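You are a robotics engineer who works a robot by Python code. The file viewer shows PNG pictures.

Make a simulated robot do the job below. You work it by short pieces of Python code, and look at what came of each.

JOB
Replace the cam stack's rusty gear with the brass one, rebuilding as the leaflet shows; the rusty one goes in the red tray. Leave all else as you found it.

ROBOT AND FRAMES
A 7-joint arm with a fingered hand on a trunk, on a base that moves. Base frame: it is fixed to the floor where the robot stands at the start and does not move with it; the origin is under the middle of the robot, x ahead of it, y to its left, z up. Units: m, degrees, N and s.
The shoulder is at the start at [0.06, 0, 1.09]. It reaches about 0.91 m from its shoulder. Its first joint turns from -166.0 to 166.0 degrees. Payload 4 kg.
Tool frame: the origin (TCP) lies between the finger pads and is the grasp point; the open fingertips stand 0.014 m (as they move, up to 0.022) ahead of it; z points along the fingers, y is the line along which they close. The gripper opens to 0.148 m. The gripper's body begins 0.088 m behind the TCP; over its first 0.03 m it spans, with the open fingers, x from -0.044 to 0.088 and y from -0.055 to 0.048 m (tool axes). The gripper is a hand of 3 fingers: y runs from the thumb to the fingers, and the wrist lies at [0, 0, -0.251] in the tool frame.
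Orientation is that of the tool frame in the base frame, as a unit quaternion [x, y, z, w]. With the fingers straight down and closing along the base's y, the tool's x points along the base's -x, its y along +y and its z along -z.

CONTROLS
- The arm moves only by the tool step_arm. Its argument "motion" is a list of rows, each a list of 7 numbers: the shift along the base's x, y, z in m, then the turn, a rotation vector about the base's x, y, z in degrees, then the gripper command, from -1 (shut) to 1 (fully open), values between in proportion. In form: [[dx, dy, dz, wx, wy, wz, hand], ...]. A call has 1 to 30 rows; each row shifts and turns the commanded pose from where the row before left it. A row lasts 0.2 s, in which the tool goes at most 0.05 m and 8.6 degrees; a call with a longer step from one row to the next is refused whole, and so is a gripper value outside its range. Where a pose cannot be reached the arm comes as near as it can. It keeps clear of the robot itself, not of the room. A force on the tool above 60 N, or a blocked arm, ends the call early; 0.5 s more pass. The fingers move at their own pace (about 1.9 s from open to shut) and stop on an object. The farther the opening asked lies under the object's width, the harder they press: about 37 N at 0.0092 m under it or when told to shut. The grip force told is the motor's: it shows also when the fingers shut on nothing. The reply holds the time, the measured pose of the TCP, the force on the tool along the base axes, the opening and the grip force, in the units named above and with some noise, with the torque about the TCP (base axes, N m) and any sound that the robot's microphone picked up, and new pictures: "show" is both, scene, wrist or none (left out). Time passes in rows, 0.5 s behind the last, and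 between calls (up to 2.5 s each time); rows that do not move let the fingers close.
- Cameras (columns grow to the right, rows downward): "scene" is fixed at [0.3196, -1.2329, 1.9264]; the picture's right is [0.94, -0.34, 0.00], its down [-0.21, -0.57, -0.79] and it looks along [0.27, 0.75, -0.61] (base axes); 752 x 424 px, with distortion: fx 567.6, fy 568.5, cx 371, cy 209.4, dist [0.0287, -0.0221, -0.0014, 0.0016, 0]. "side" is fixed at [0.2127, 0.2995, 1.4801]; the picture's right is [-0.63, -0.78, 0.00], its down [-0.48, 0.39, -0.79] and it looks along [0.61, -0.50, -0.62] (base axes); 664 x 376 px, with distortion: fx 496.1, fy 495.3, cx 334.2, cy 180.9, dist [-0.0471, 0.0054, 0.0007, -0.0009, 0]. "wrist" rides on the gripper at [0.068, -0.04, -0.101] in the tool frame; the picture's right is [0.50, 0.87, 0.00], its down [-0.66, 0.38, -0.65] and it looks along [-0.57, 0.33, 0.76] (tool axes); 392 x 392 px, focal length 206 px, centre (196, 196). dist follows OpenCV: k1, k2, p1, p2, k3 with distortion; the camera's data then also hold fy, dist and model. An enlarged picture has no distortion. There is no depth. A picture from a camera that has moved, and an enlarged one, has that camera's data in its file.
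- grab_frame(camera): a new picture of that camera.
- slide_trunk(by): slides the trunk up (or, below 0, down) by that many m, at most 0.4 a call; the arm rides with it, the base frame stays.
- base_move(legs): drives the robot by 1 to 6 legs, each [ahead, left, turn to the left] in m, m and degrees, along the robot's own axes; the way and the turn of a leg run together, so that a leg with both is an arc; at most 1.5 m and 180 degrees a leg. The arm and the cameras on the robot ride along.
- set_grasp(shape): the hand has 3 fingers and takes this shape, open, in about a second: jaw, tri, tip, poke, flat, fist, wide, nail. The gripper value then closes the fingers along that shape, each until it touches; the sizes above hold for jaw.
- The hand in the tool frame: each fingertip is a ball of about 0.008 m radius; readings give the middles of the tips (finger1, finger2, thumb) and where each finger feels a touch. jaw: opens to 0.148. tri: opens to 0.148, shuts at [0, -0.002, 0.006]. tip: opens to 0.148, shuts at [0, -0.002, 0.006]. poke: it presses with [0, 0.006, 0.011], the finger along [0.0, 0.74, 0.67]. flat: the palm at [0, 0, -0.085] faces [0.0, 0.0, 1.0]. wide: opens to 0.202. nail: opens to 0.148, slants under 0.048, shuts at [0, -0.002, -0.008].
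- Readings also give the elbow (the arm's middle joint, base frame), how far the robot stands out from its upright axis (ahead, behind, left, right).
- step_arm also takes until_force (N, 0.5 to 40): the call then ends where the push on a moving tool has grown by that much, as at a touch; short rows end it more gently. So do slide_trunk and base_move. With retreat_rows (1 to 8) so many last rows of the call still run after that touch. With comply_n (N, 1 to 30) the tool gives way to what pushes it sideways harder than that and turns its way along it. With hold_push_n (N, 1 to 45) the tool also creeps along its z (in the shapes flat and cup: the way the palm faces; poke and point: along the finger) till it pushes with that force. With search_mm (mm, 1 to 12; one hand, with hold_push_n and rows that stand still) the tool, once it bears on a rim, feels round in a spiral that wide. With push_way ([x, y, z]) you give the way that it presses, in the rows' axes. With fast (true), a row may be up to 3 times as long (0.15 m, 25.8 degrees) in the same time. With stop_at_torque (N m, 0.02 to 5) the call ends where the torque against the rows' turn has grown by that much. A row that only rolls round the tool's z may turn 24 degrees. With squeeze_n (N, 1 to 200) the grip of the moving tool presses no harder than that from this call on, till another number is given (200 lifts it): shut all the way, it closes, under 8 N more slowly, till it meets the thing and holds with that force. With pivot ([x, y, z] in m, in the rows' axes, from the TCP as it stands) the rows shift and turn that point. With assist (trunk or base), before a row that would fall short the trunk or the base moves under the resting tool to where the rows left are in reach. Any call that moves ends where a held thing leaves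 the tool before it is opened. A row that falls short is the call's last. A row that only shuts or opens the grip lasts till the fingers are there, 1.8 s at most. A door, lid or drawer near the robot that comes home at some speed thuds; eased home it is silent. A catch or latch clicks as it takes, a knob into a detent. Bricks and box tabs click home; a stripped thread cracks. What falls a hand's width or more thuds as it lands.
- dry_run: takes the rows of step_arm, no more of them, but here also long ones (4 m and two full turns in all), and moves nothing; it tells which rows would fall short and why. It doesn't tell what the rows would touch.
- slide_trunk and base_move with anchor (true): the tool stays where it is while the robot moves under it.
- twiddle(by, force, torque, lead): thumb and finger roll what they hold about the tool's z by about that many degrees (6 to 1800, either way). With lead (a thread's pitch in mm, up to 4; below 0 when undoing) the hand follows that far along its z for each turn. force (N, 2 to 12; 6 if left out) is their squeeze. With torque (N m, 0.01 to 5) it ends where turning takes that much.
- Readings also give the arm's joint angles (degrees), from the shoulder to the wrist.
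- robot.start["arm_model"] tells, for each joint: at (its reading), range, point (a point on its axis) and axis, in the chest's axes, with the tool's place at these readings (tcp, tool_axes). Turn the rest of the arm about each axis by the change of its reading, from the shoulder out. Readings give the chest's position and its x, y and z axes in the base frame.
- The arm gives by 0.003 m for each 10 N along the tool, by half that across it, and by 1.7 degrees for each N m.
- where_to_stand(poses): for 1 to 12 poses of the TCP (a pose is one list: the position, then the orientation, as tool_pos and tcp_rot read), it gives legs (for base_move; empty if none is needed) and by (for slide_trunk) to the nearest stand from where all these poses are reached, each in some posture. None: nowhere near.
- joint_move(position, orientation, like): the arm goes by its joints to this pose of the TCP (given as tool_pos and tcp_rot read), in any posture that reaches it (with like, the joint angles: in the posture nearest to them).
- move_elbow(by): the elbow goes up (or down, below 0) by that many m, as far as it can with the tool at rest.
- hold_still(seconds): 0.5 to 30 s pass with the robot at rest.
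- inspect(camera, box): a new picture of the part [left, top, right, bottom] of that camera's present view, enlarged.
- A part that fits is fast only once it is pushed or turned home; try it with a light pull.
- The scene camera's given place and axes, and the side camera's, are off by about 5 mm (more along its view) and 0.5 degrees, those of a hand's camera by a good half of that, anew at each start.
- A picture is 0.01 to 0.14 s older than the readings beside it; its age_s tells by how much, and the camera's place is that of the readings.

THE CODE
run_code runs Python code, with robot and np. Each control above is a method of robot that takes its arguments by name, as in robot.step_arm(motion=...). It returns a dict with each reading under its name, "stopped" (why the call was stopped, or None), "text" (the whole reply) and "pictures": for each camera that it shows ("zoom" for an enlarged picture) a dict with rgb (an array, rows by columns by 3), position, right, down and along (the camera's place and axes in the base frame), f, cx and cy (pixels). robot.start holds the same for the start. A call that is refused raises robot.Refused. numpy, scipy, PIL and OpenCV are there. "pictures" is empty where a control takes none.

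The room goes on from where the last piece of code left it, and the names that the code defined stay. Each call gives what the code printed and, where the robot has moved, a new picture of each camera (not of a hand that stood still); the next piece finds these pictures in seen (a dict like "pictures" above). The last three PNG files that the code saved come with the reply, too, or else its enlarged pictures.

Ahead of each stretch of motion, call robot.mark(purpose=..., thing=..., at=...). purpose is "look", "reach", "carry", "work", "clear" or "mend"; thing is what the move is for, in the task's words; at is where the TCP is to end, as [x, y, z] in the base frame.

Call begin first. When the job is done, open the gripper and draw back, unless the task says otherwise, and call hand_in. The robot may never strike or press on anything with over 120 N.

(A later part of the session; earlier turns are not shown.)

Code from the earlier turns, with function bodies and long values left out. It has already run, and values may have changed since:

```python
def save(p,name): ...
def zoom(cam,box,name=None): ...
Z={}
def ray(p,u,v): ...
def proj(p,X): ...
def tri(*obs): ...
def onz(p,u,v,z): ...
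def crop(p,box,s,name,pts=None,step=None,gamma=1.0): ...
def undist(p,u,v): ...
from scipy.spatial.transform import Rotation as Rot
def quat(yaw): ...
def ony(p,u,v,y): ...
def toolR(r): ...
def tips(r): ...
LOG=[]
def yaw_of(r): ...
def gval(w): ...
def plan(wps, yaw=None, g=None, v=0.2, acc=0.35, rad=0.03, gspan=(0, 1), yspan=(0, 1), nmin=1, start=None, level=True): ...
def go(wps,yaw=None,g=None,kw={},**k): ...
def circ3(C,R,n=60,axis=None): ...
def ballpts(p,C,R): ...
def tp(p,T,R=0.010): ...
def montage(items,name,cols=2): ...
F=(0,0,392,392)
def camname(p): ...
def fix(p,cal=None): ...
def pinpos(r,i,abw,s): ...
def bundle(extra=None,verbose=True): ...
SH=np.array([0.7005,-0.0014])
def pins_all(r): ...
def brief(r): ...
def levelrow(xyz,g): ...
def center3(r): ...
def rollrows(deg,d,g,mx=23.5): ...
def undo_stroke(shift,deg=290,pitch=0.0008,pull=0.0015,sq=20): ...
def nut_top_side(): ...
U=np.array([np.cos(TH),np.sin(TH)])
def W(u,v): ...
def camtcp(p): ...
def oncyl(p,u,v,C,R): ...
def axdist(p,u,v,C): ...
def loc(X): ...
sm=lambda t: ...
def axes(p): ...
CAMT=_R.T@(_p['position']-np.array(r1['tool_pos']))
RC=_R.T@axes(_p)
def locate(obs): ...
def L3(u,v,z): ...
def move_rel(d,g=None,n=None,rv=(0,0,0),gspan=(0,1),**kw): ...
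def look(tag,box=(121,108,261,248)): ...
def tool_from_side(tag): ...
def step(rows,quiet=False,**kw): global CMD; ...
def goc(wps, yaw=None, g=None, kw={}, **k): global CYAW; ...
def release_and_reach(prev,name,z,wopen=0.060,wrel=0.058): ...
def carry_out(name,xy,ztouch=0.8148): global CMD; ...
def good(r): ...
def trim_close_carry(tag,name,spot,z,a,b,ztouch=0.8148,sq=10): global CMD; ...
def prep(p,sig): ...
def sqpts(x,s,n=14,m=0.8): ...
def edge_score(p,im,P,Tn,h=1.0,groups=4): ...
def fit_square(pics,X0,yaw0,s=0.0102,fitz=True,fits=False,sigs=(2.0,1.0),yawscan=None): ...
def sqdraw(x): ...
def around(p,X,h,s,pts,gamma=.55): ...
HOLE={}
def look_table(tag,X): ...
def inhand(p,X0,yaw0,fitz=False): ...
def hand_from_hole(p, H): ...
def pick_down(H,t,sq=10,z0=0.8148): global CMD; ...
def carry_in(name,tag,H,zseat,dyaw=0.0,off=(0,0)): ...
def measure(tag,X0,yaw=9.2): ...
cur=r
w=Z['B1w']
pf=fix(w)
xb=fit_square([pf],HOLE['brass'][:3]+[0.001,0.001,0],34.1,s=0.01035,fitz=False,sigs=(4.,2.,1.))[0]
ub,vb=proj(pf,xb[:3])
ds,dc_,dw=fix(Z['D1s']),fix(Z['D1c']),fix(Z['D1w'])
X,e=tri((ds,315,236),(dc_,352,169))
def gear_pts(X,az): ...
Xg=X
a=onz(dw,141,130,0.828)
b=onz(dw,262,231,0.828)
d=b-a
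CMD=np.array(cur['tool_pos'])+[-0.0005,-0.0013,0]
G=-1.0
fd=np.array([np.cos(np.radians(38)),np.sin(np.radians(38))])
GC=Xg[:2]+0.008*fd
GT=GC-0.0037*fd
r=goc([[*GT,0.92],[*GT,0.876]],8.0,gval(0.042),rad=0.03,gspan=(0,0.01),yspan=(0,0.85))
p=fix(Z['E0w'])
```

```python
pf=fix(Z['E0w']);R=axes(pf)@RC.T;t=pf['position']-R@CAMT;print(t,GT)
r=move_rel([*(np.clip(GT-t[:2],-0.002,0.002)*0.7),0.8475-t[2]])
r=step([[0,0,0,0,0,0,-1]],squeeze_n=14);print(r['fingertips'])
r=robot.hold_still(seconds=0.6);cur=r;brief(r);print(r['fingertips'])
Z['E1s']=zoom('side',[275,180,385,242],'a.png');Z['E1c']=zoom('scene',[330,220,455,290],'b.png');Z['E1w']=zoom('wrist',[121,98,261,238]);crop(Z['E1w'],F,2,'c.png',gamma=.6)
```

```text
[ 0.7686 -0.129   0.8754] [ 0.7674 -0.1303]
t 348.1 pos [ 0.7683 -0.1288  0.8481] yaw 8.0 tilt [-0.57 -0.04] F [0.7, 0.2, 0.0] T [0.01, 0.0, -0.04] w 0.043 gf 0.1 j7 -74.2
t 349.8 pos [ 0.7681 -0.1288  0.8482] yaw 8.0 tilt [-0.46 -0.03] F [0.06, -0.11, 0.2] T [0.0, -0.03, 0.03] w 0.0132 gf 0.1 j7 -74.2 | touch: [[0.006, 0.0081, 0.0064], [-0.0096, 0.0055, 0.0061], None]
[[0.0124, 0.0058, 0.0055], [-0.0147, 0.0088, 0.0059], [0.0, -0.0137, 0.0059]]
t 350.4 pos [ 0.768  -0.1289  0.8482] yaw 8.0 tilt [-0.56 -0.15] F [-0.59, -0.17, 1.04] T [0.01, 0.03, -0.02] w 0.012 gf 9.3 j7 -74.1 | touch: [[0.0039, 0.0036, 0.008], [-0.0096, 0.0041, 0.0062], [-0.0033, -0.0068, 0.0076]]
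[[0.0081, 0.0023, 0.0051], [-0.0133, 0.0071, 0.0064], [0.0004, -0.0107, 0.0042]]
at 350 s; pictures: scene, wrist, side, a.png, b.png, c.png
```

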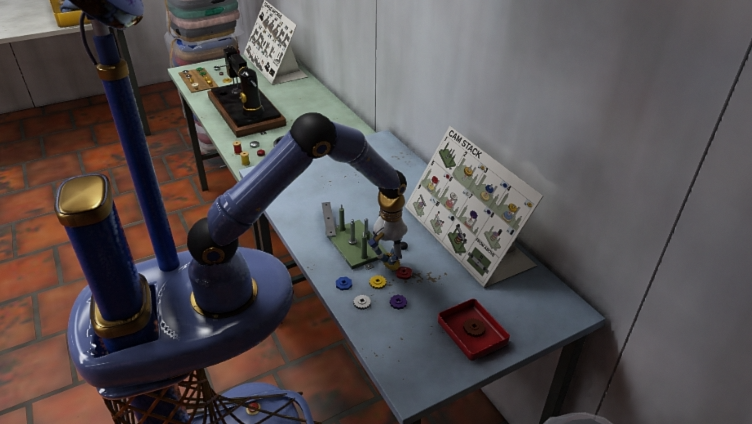

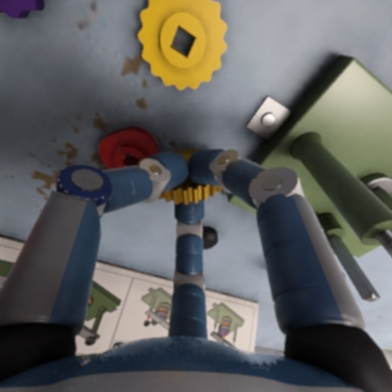

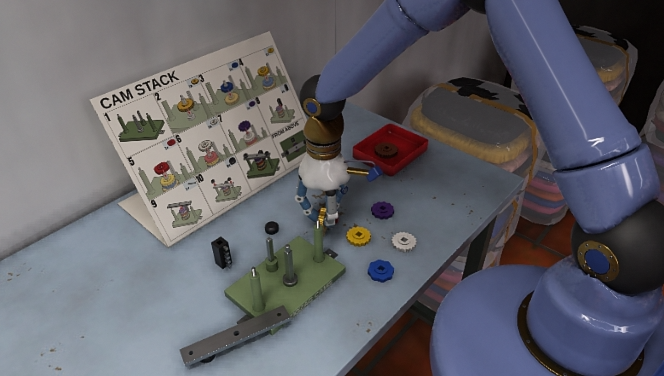

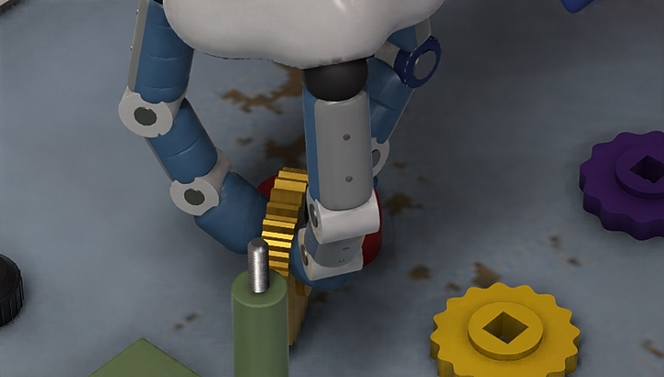

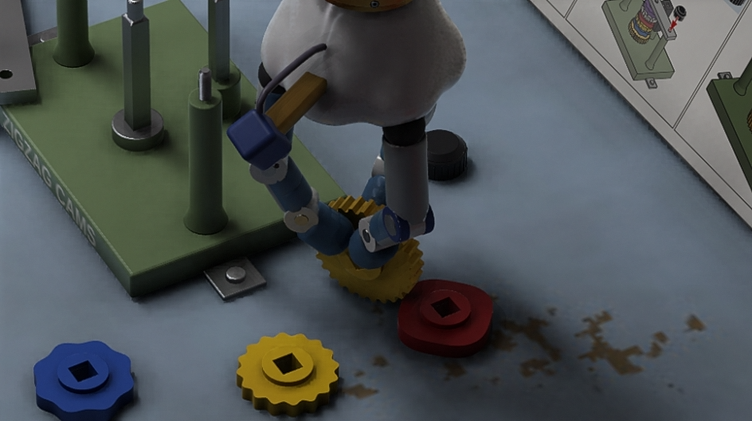

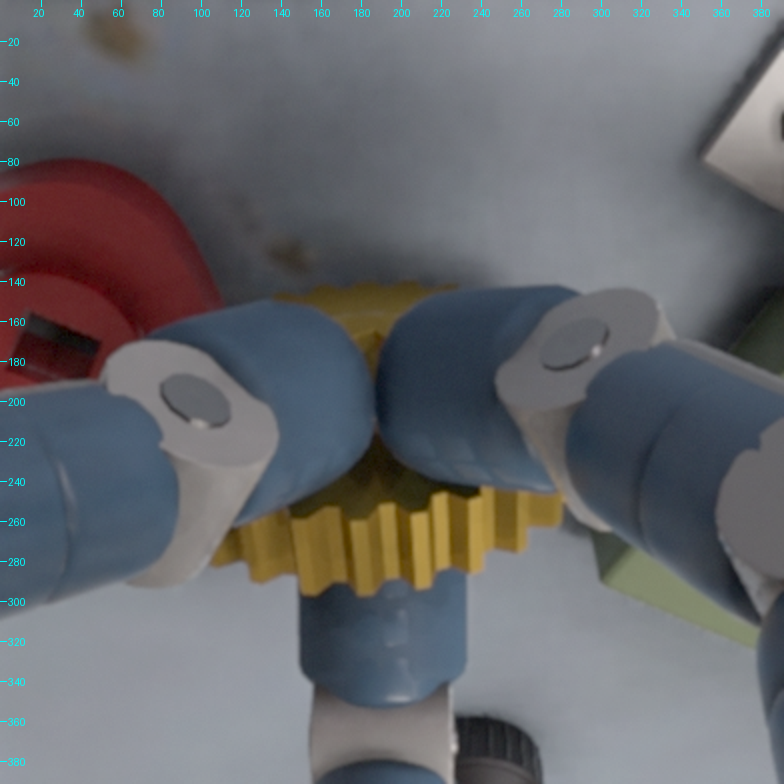

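```python
r=move_rel([0,0,0.012],n=4);print(r['fingertips'])
ok=r['gripper_force']>7 and not r['stopped'] and r['wrist_force'][2]<-0.5
print(ok)
LAY=W(0.15,-0.2456)
Rt=Rot.from_rotvec(np.r_[-25*U,0],degrees=True)*Rot.from_quat(quat(69.2))
rv=(Rt*Rot.from_quat(quat(8.0)).inv()).as_rotvec(degrees=True)
rows=plan([[CMD[0],CMD[1],0.878],[*LAY,0.878],[*LAY,0.855]],None,None,start=CMD,rad=0.02,v=0.10,acc=0.15,nmin=18)
n=len(rows);tt=np.clip((np.linspace(0,1,n+1)-0.15)/0.8,0,1);tt=tt*tt*(3-2*tt)
for i in range(n): rows[i][3:6]=list(rv*(tt[i+1]-tt[i]))
print(robot.dry_run(motion=[[float(x) for x in r_] for r_ in rows])['text'])
if ok:
    r=step(rows);print(r['fingertips'])
    look_table('E2',np.r_[LAY,0.83])
```

```text
t 351.7 pos [ 0.7677 -0.1284  0.8597] yaw 8.0 tilt [-0.56 -0.15] F [0.8, -1.2, -1.6] T [0.03, 0.02, -0.02] w 0.0123 gf 14.5 j7 -74.7 | touch: [[0.0025, 0.0047, 0.0068], [-0.0095, 0.005, 0.006], [-0.0031, -0.0071, 0.0064]]
[[0.0062, 0.0016, 0.0041], [-0.0136, 0.0073, 0.0047], [-0.0006, -0.0091, 0.0028]]
True
every row is in reach
fingertips at the last pose, as now bent (base frame): [[0.884, -0.225, 0.853], [0.887, -0.206, 0.844], [0.896, -0.222, 0.854]]
t 355.9 pos [ 0.8884 -0.2167  0.8532] yaw 71.8 tilt [  3.71 -24.23] F [-0.3, -0.2, -1.5] T [0.03, 0.04, 0.01] w 0.012 gf 13.9 j7 -123.2 | touch: [[0.0027, 0.0051, 0.0063], [-0.0102, 0.0051, 0.0061], [-0.0026, -0.0062, 0.0062]]
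[[0.0068, 0.0028, 0.0036], [-0.0142, 0.0084, 0.0054], [-0.0006, -0.0091, 0.0028]]
at 356 s; pictures: scene, wrist, side, a.png, b.png, c.png
```

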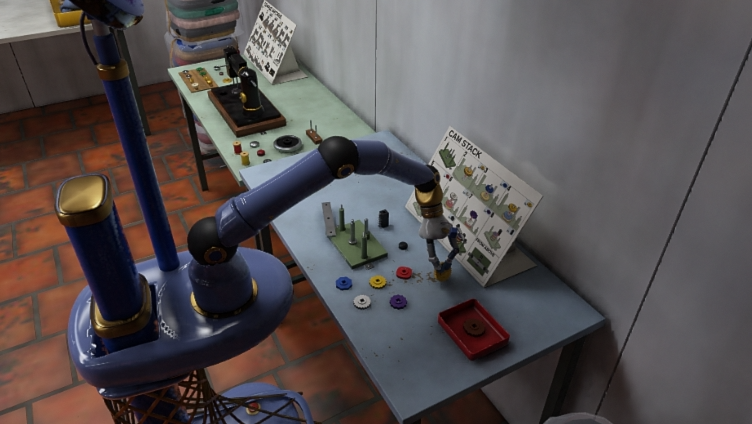

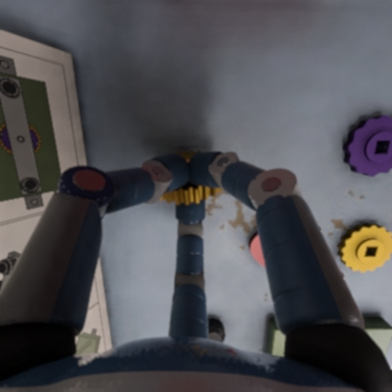

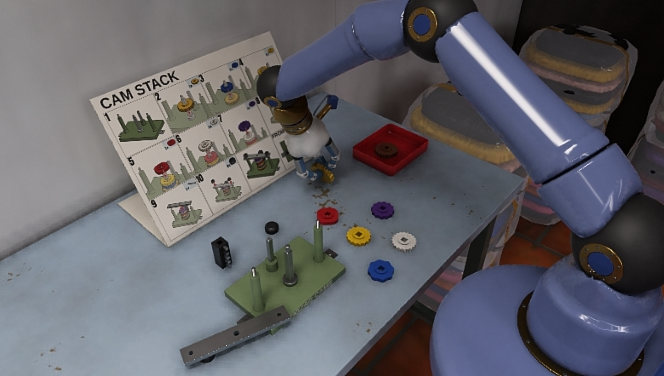

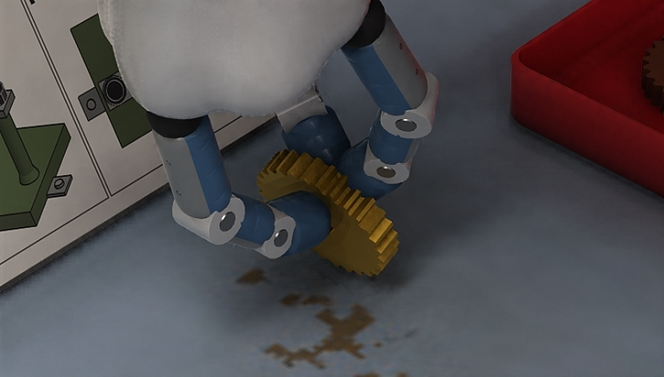

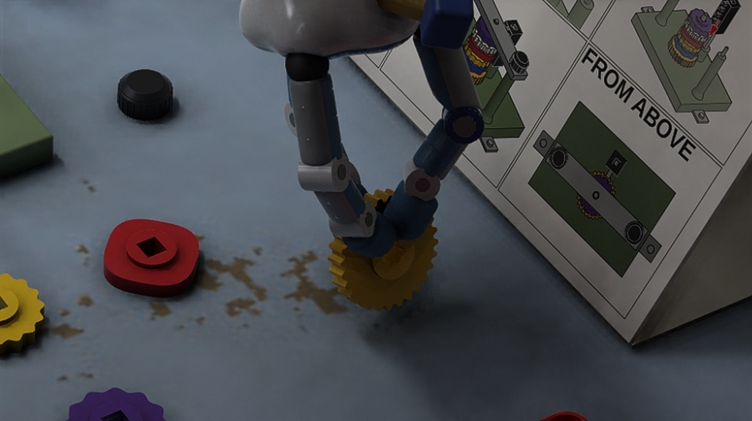

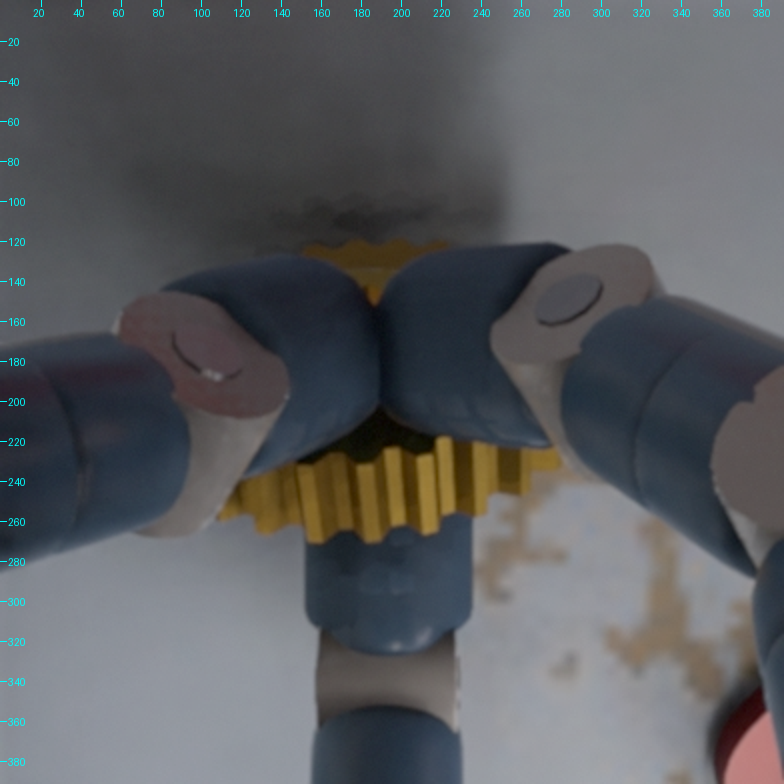

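```python
r=step([[0,0,-0.003,0,0,0,-1]]*5,until_force=2.5)
if r['stopped']:
    r=step([[0,0,0,0,0,0,gval(0.104)]]);print(r['fingertips'])
look_table('E3',np.r_[W(0.15,-0.225),0.81])
```

```text
t 357.1 pos [ 0.8871 -0.2175  0.8492] yaw 71.8 tilt [  3.71 -24.23] F [0.1, 0.5, -1.5] T [-0.01, 0.01, 0.0] w 0.012 gf 13.9 j7 -122.8 STOP stopped in row 4: the force on the tool changed by as much as was asked; the commanded pose now lies on the row's line, as far along as the tool got | touch: [[0.0031, 0.0047, 0.0059], [-0.0099, 0.0049, 0.006], [-0.0031, -0.0057, 0.0059]]
t 359.1 pos [ 0.8873 -0.2174  0.8495] yaw 71.6 tilt [  3.83 -24.25] F [-0.11, 0.08, -0.67] T [0.05, 0.03, 0.01] w 0.1072 gf 0.1 j7 -122.8
[[0.0524, 0.03, 0.0057], [-0.0544, 0.0311, 0.0056], [0.0007, -0.059, 0.0062]]
at 359 s; pictures: scene, wrist, side, a.png, b.png, c.png
```

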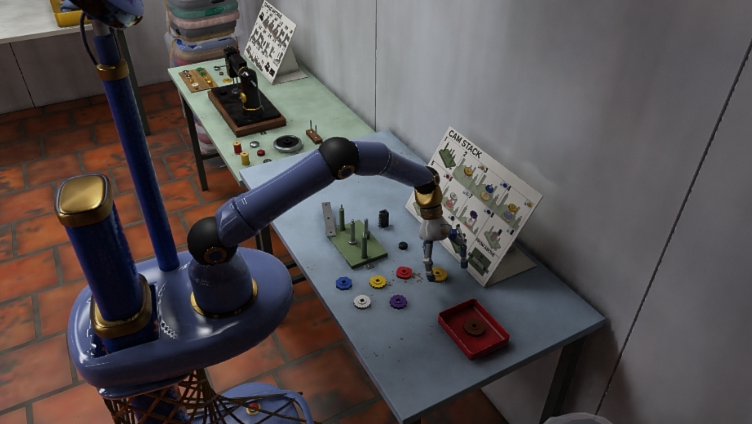

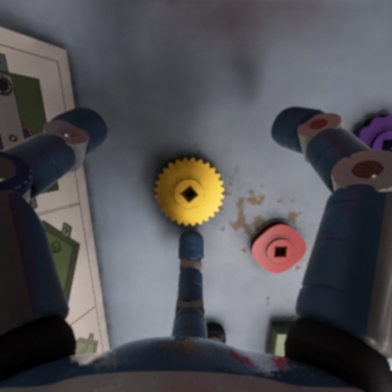

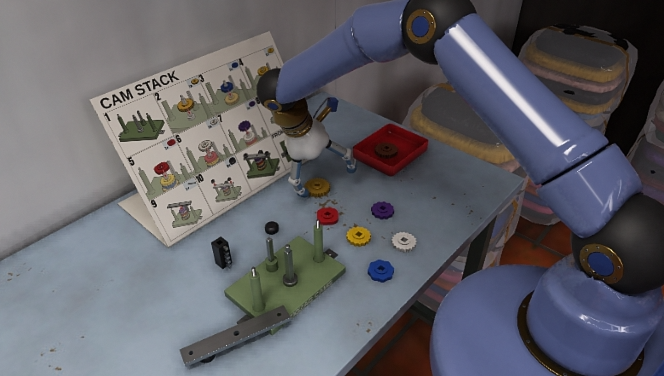

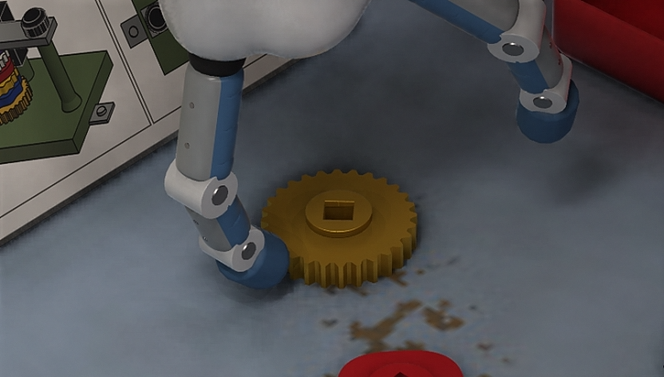

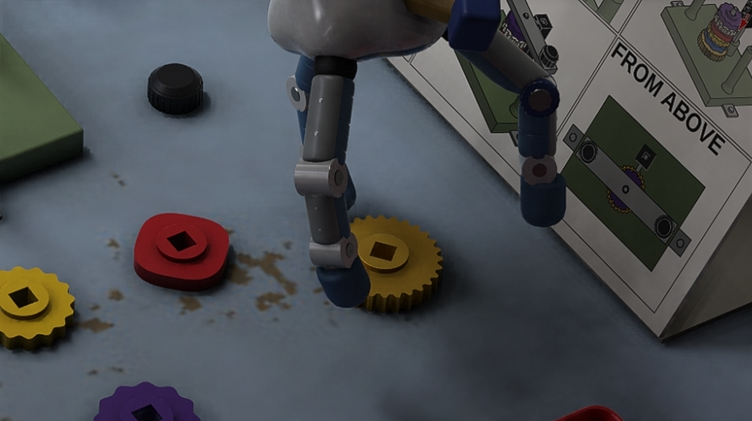

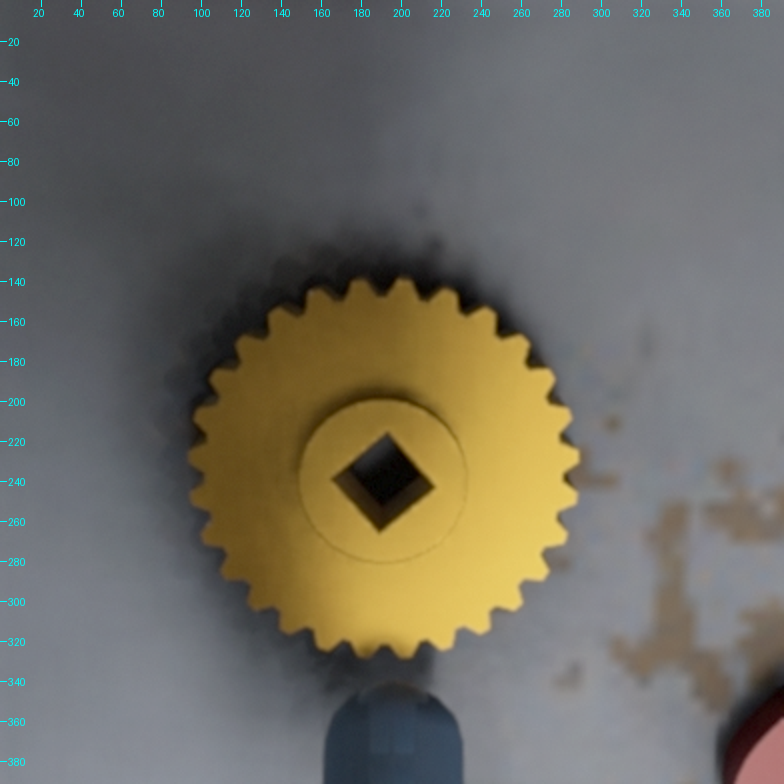

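```python
ps,pc=fix(Z['E3s']),fix(Z['E3c'])
X0=onz(ps,339,210,0.8128)
x,sc_=max((fit_square([ps,pc],X0,y,s=0.01035) for y in (30,45,60,75)),key=lambda a:a[1]);print(x,loc(x[:3]),sc_)
xw=max((fit_square([fix(Z['E3w'])],x[:3]+d,x[3],s=0.01035,fitz=False,sigs=(4.,2.,1.)) for d in ([0,0,0],[0,.002,0],[.002,.002,0])),key=lambda a:a[1])[0];print(xw)
HOLE['brass']=x
montage([around(ps,x[:3],40,6,sqdraw(x)),around(pc,x[:3],30,8,sqdraw(x))],'a.png')
```

```text
[ 0.886  -0.2015  0.8126 49.7971  0.0103] [ 0.1511 -0.2272  0.8126] 3.862246036529541
[ 0.8876 -0.1999  0.8126 48.9978  0.0103]
at 359 s; pictures: a.png
```

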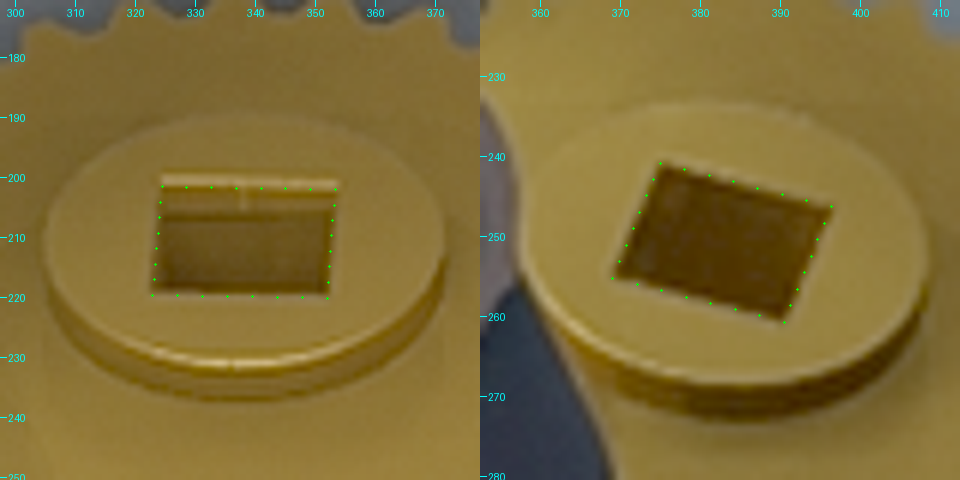

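```python
BR=HOLE['brass'][:2]
pf=fix(Z['E3w']);Rm=Rot.from_matrix([axes(pf)@RC.T,toolR(cur)]).mean();tv=pf['position']-axes(pf)@RC.T@CAMT+(x[:3]-xw[:3]);print(tv,CMD)
CMD=np.r_[tv[:2],0.5*(tv[2]+cur['tool_pos'][2])]
rv=(Rot.from_quat(quat(79.5))*Rm.inv()).as_rotvec(degrees=True);CYAW=79.5
robot.mark(purpose="reach",thing="brass gear",at=[*BR,0.814])
rows=plan([[*BR,0.85],[*BR,0.822]],None,gval(0.068),start=CMD,rad=0.012,nmin=10,gspan=(0.2,0.3))
n=len(rows);tt=np.clip(np.linspace(0,1,n+1)/0.55,0,1);tt=tt*tt*(3-2*tt)
for i in range(n): rows[i][3:6]=list(rv*(tt[i+1]-tt[i]))
print(robot.dry_run(motion=[[float(x) for x in r_] for r_ in rows])['text'])
r=step(rows);print(r['joint angles'])
look_table('B3',HOLE['brass'][:3])
t,x,pf=hand_from_hole(Z['B3w'],HOLE['brass']);print(t,x,CMD,np.degrees((axes(pf)@RC.T)[:2,2]))
```

```text
[ 0.8867 -0.2187  0.8477] [ 0.8878 -0.2199  0.8492]
every row is in reach
fingertips at the last pose, as now bent (base frame): [[0.848, -0.247, 0.817], [0.866, -0.143, 0.817], [0.945, -0.212, 0.817]]
t 361.5 pos [ 0.887  -0.201   0.8235] yaw 79.9 tilt [ 0.16 -0.01] F [-0.4, -0.6, -0.6] T [0.0, -0.01, 0.02] w 0.0665 gf 0.1 j7 -150.6
[18.2, 61.5, 32.7, 71.0, -34.5, 57.0, -150.6]
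[ 0.8873 -0.2024  0.8222] [ 0.8881 -0.1995  0.8126 49.3631  0.0103] [ 0.886  -0.2015  0.822 ] [0.0894 0.1135]
at 362 s; pictures: scene, wrist, side, a.png, b.png, c.png
```

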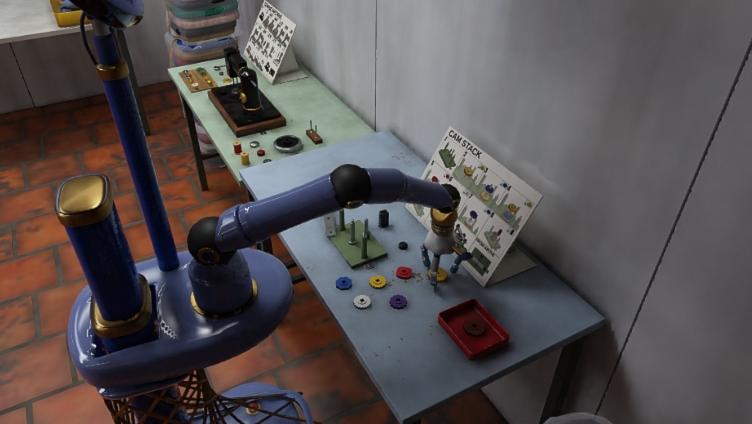

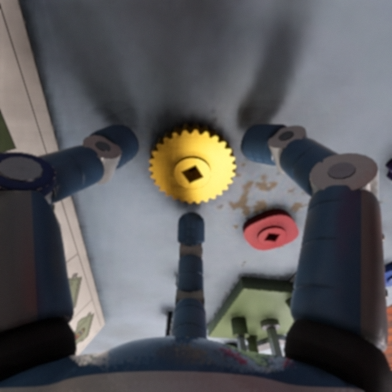

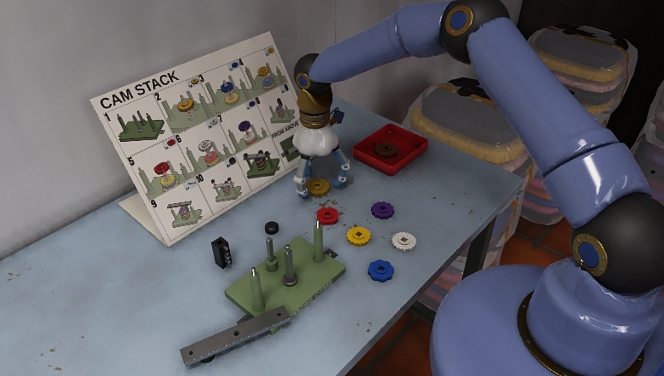

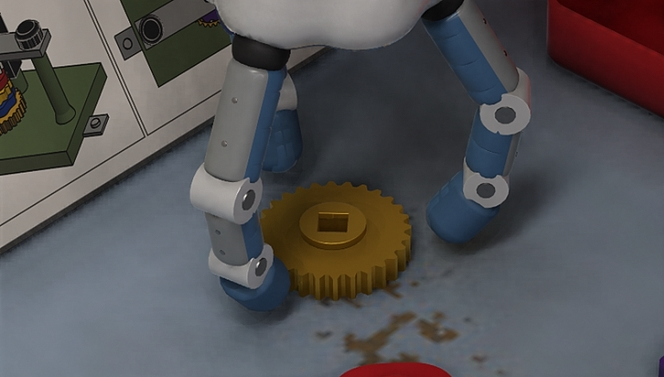

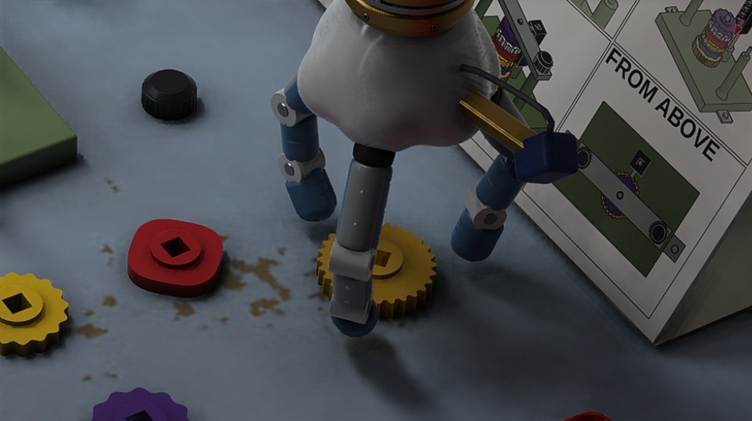

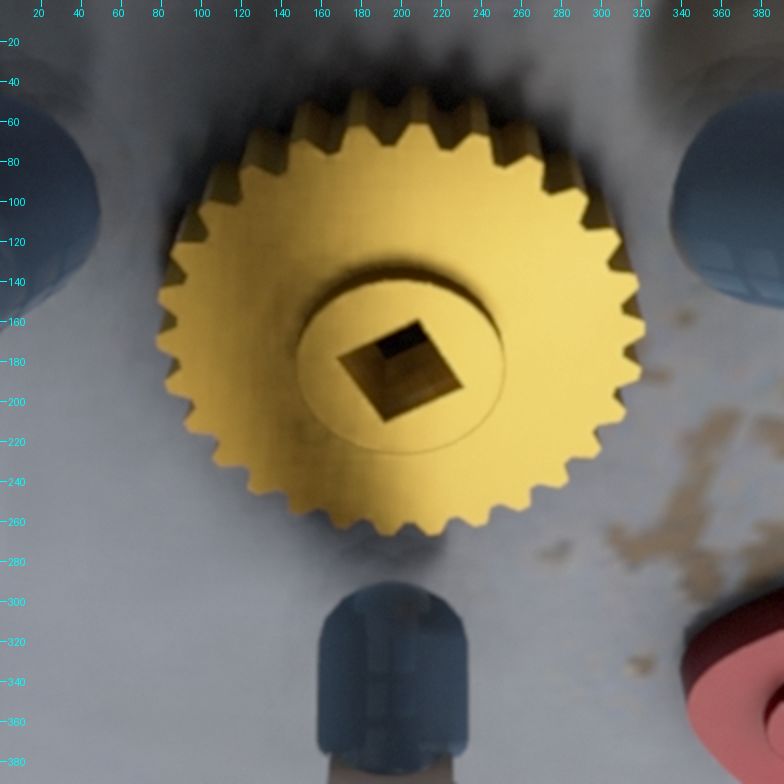

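```python
def pick_down(H,t,sq=10,press=0.002):
    global CMD
    d=H[:2]-t[:2]
    r=step([[*d,-0.003,0,0,0,G],[0,0,-0.003,0,0,0,G]]+[[0,0,-0.002,0,0,0,G]]*5+[[0,0,-press,0,0,0,G]],until_force=3,retreat_rows=1);print(r['fingertips'])
    CMD=np.r_[H[:2],0.8145-press]
    r=step([[0,0,0,0,0,0,-1]],squeeze_n=sq);print(r['fingertips'])
    return r
r=pick_down(HOLE['brass'],t,sq=14)
look_table('B4',HOLE['brass'][:3])
```

```text
t 363.6 pos [ 0.8868 -0.1992  0.8162] yaw 79.9 tilt [0.18 0.15] F [1.7, 0.1, 5.0] T [-0.02, 0.11, 0.03] w 0.0665 gf 0.1 j7 -150.3 | touch: [[0.0366, 0.0224, 0.0153], [-0.0365, 0.0217, 0.015], None] | a touch in row 5; it went on from row 8: 
[[0.0364, 0.0206, 0.0056], [-0.0363, 0.0207, 0.0058], [0.0, -0.0427, 0.0066]]
t 364.5 pos [ 0.8864 -0.1989  0.8162] yaw 79.9 tilt [ 0.16 -0.01] F [0.09, 0.13, 5.13] T [0.05, 0.14, 0.0] w 0.0544 gf 0.1 j7 -150.2 | touch: [[0.0304, 0.018, 0.0141], [-0.0301, 0.0179, 0.0149], None]
[[0.0312, 0.0185, 0.0056], [-0.0308, 0.0172, 0.0056], [-0.001, -0.0342, 0.0059]]
at 364 s; pictures: scene, wrist, side, a.png, b.png, c.png
```

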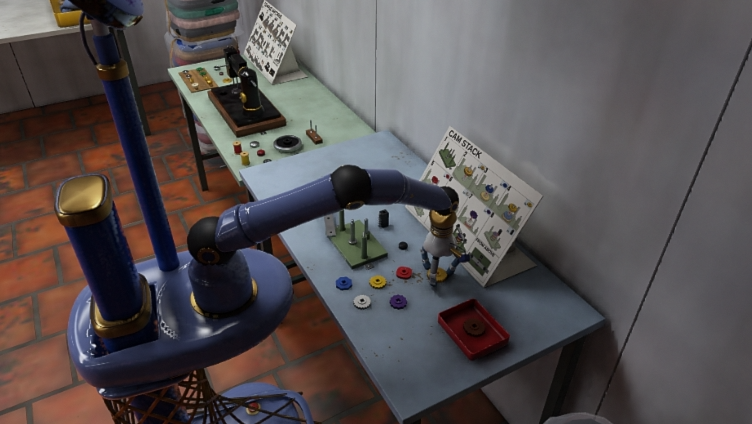

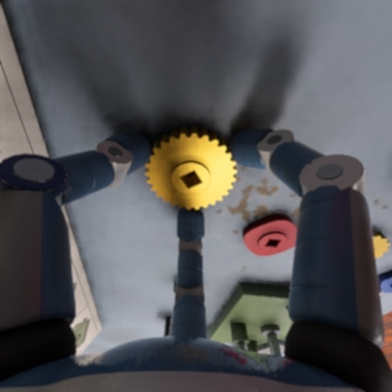

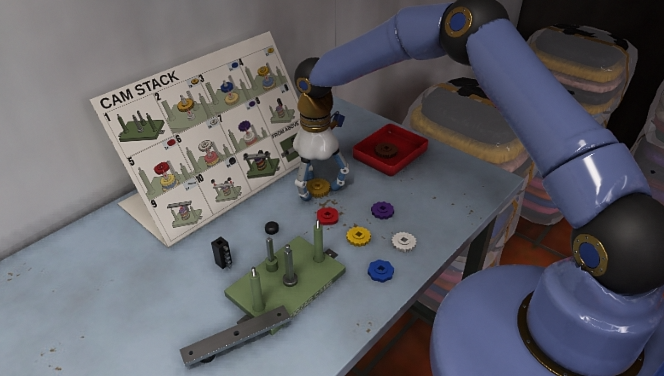

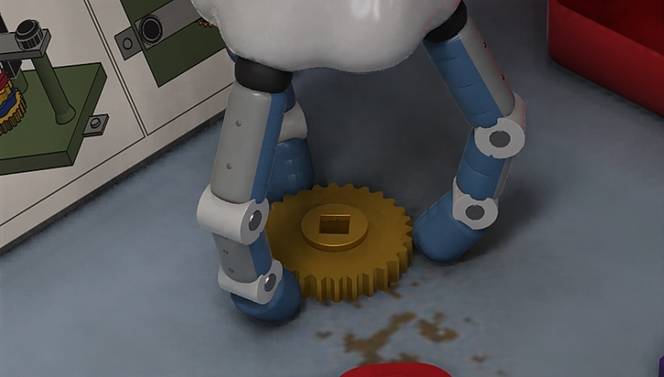

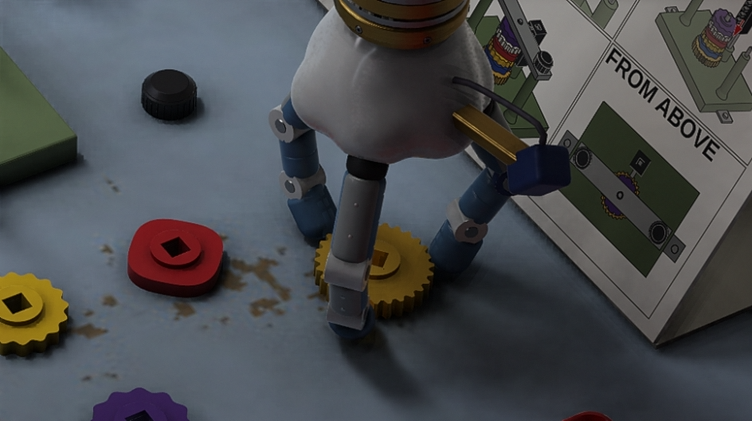

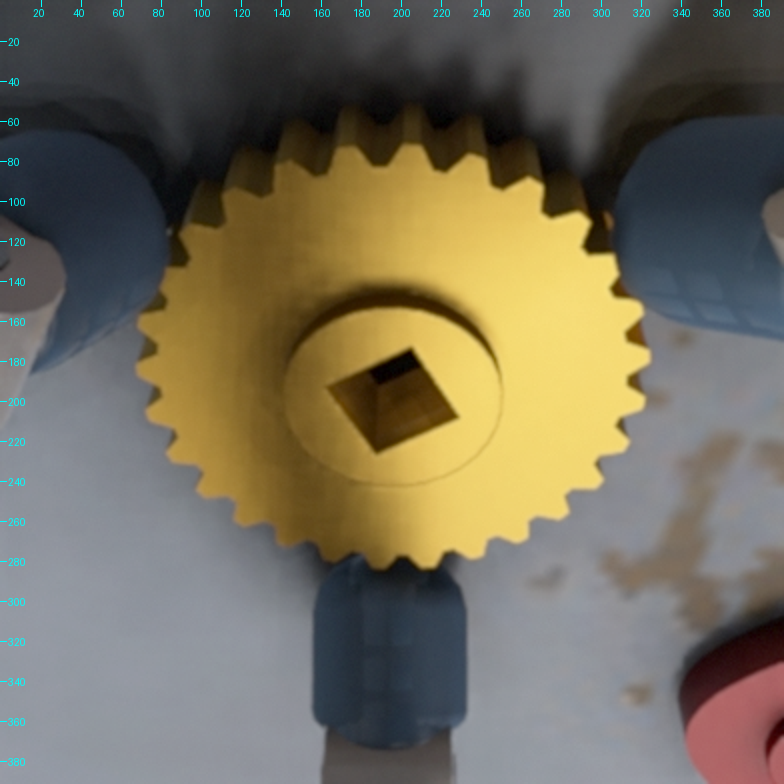

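```python
r=robot.hold_still(seconds=1.0);cur=r;brief(r);print(r['fingertips'])
look_table('B4',HOLE['brass'][:3])
```

```text
t 365.5 pos [ 0.8868 -0.1992  0.8149] yaw 79.9 tilt [0.09 0.07] F [-0.84, 0.11, 4.56] T [0.0, 0.11, 0.0] w 0.0509 gf 14.3 j7 -150.3 | touch: [[0.0251, 0.0142, 0.0074], [-0.0244, 0.0136, 0.0065], [0.0014, -0.0265, 0.0048]]
[[0.0289, 0.0171, 0.0049], [-0.0284, 0.0161, 0.0045], [0.0, -0.0324, 0.0047]]
at 365 s; pictures: scene, wrist, side, a.png, b.png, c.png
```

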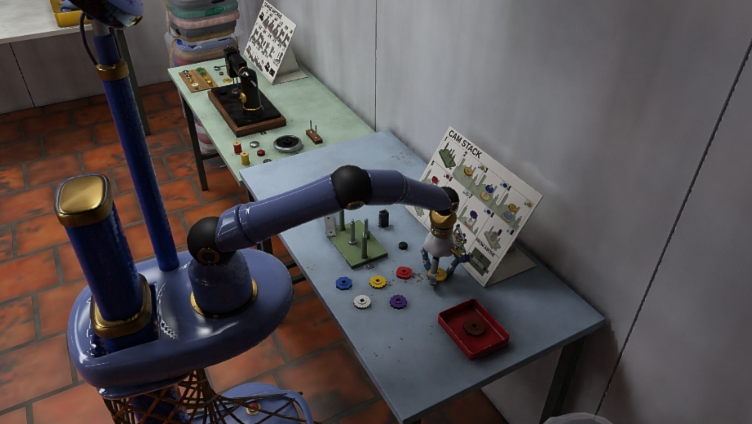

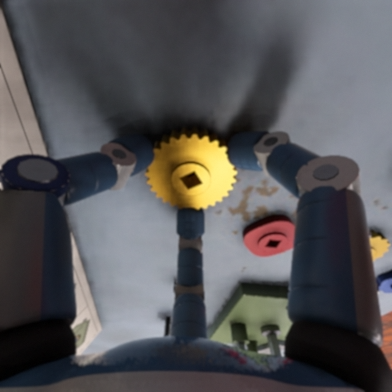

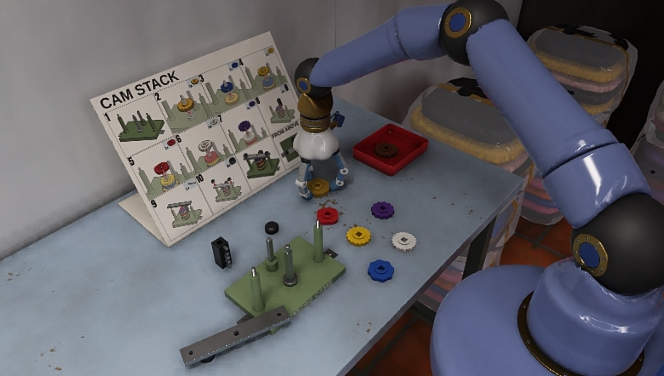

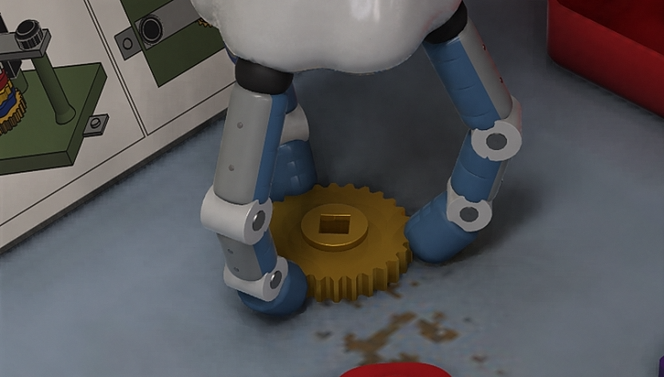

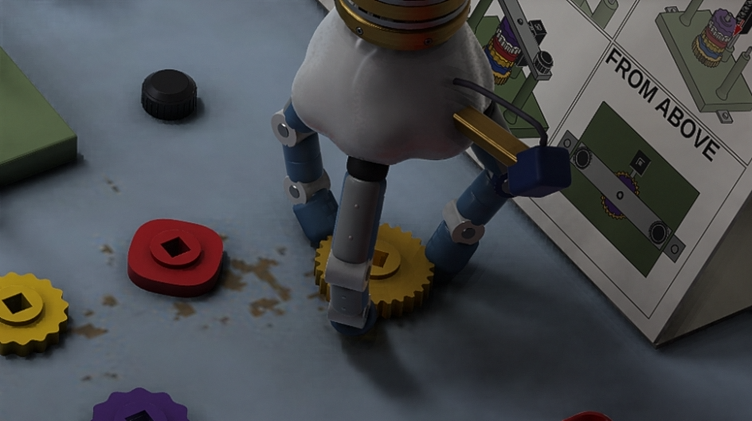

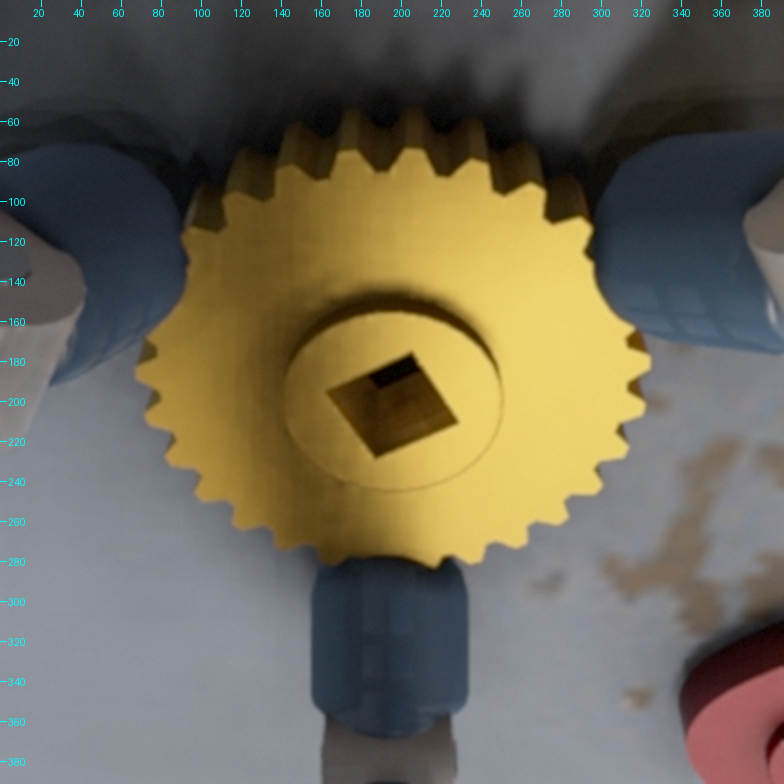

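```python
def hole_px(p,yaw,dz=-0.002):
    p=fix(p);R=axes(p)@RC.T;t=p['position']-R@CAMT
    c=max((fit_square([p],t+[dx,dy,dz],yaw,s=0.01035,fitz=False,sigs=(4.,2.,1.)) for dx in (-.0015,.0015) for dy in (-.0015,.0015)),key=lambda a:a[1])[0]
    return np.r_[proj(p,c[:3]),c[3]].round(1)
def test_lift(name,tag,yaw,zseat):
    robot.mark(purpose="carry",thing=name,at=[*SH,zseat])
    a=hole_px(zoom('wrist',[121,108,261,248]),yaw)
    r=step([[0,0,d,0,0,0,-1] for d in (0.002,0.003,0.004,0.005,0.003)]);print(r['fingertips'])
    b=hole_px(zoom('wrist',[121,108,261,248]),yaw)
    r=robot.hold_still(seconds=1.0);globals()['cur']=r;brief(r);print(r['fingertips'])
    Z[tag]=zoom('wrist',[121,108,261,248]);c=hole_px(Z[tag],yaw);print(a,b,c);crop(Z[tag],F,2,'c.png',gamma=.7)
    return a,b,c
test_lift('brass gear','B5w',49.4,0.8375)
look_table('B5',HOLE['brass'][:3]+[0,0,0.015])
```

```text
t 366.7 pos [ 0.8882 -0.201   0.8297] yaw 79.9 tilt [ 0.16 -0.01] F [-0.2, -0.8, -1.4] T [0.0, -0.01, -0.01] w 0.0509 gf 14.4 j7 -150.6 | touch: [[0.0237, 0.0144, 0.005], [-0.0229, 0.0141, 0.0051], [0.0008, -0.0266, 0.0048]]
[[0.0289, 0.0171, 0.0049], [-0.0284, 0.0161, 0.0045], [0.0, -0.0324, 0.0047]]
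t 367.7 pos [ 0.8881 -0.201   0.8294] yaw 79.9 tilt [ 0.16 -0.01] F [0.29, -0.05, -1.88] T [0.03, 0.01, 0.0] w 0.0509 gf 13.8 j7 -150.6 | touch: [[0.0238, 0.0141, 0.0055], [-0.0224, 0.0144, 0.0052], [0.001, -0.0271, 0.0053]]
[[0.0288, 0.0161, 0.0052], [-0.0284, 0.0161, 0.0045], [0.0, -0.0324, 0.0047]]
[196.2 203.4  48.6] [195.7 202.5  48.6] [196.3 202.4  48.9]
at 368 s; pictures: scene, wrist, side, a.png, b.png, c.png
```

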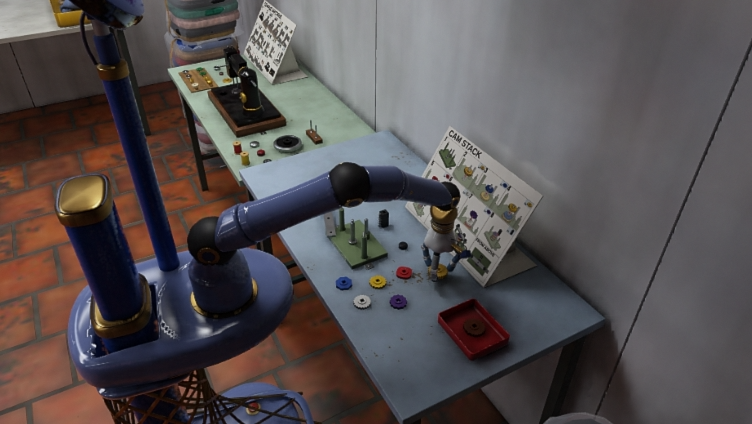

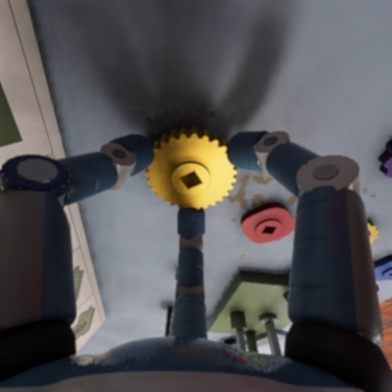

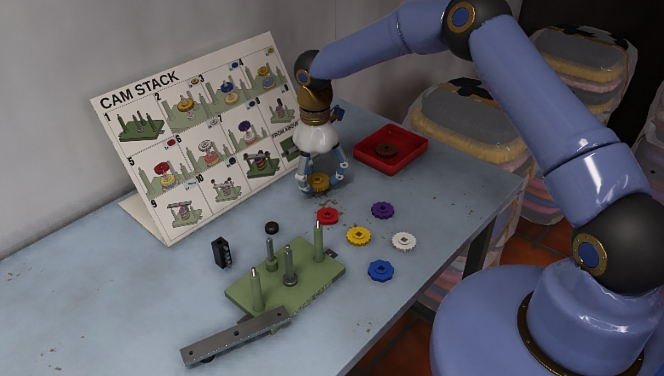

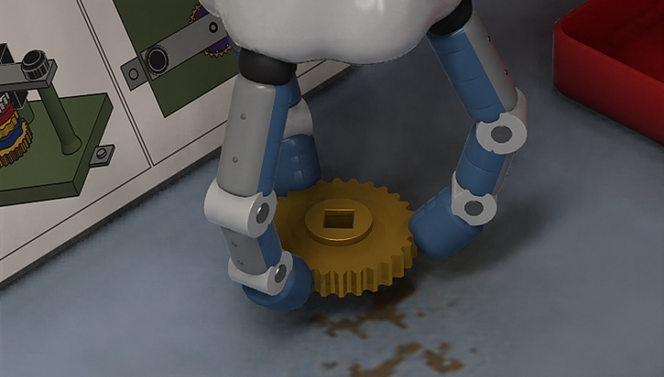

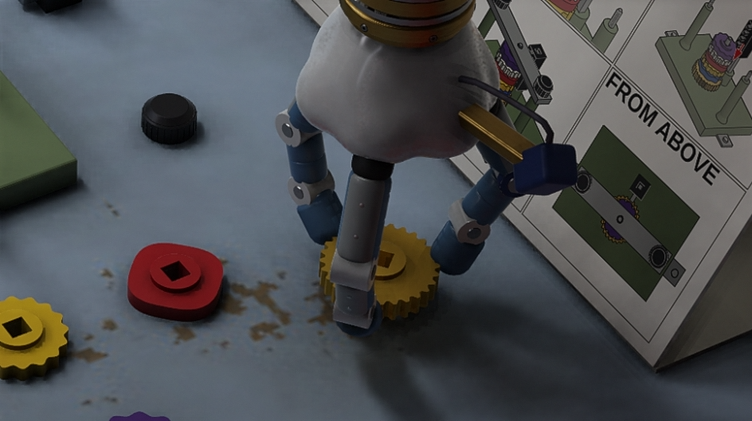

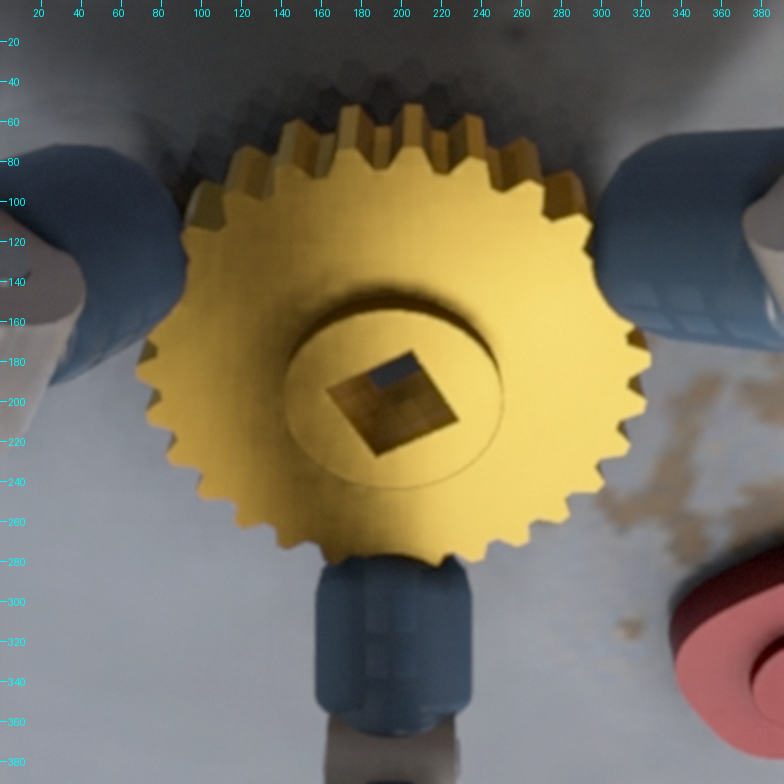

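```python
import inspect as _ins
robot.mark(purpose="carry",thing="brass gear",at=[*SH,0.8375])
r=goc([[CMD[0],CMD[1],0.948],[*SH,0.948],[*SH,0.9225]],CYAW-39.8,rad=0.03,v=0.12,acc=0.2,yspan=(0.2,0.75));print(r['fingertips'])
x,xw=measure('br9',np.r_[SH,0.9205])
```

```text
t 373.2 pos [0.7006 0.0004 0.9233] yaw 39.8 tilt [-0.11 -0.04] F [0.6, -1.0, -2.1] T [0.05, -0.02, -0.02] w 0.0507 gf 14.0 j7 -85.3 | touch: [[0.0241, 0.0153, 0.0061], [-0.0233, 0.0124, 0.0062], [0.0004, -0.0275, 0.005]]
[[0.0285, 0.0173, 0.0054], [-0.0285, 0.0157, 0.0062], [0.0, -0.0324, 0.0047]]
hole [0.0001 0.0003 0.9213] yaw 7.6 score 4.13
wrist yaw 7.4 offset [-0.0004  0.0009]
at 373 s; pictures: scene, wrist, side, a.png, c.png
```

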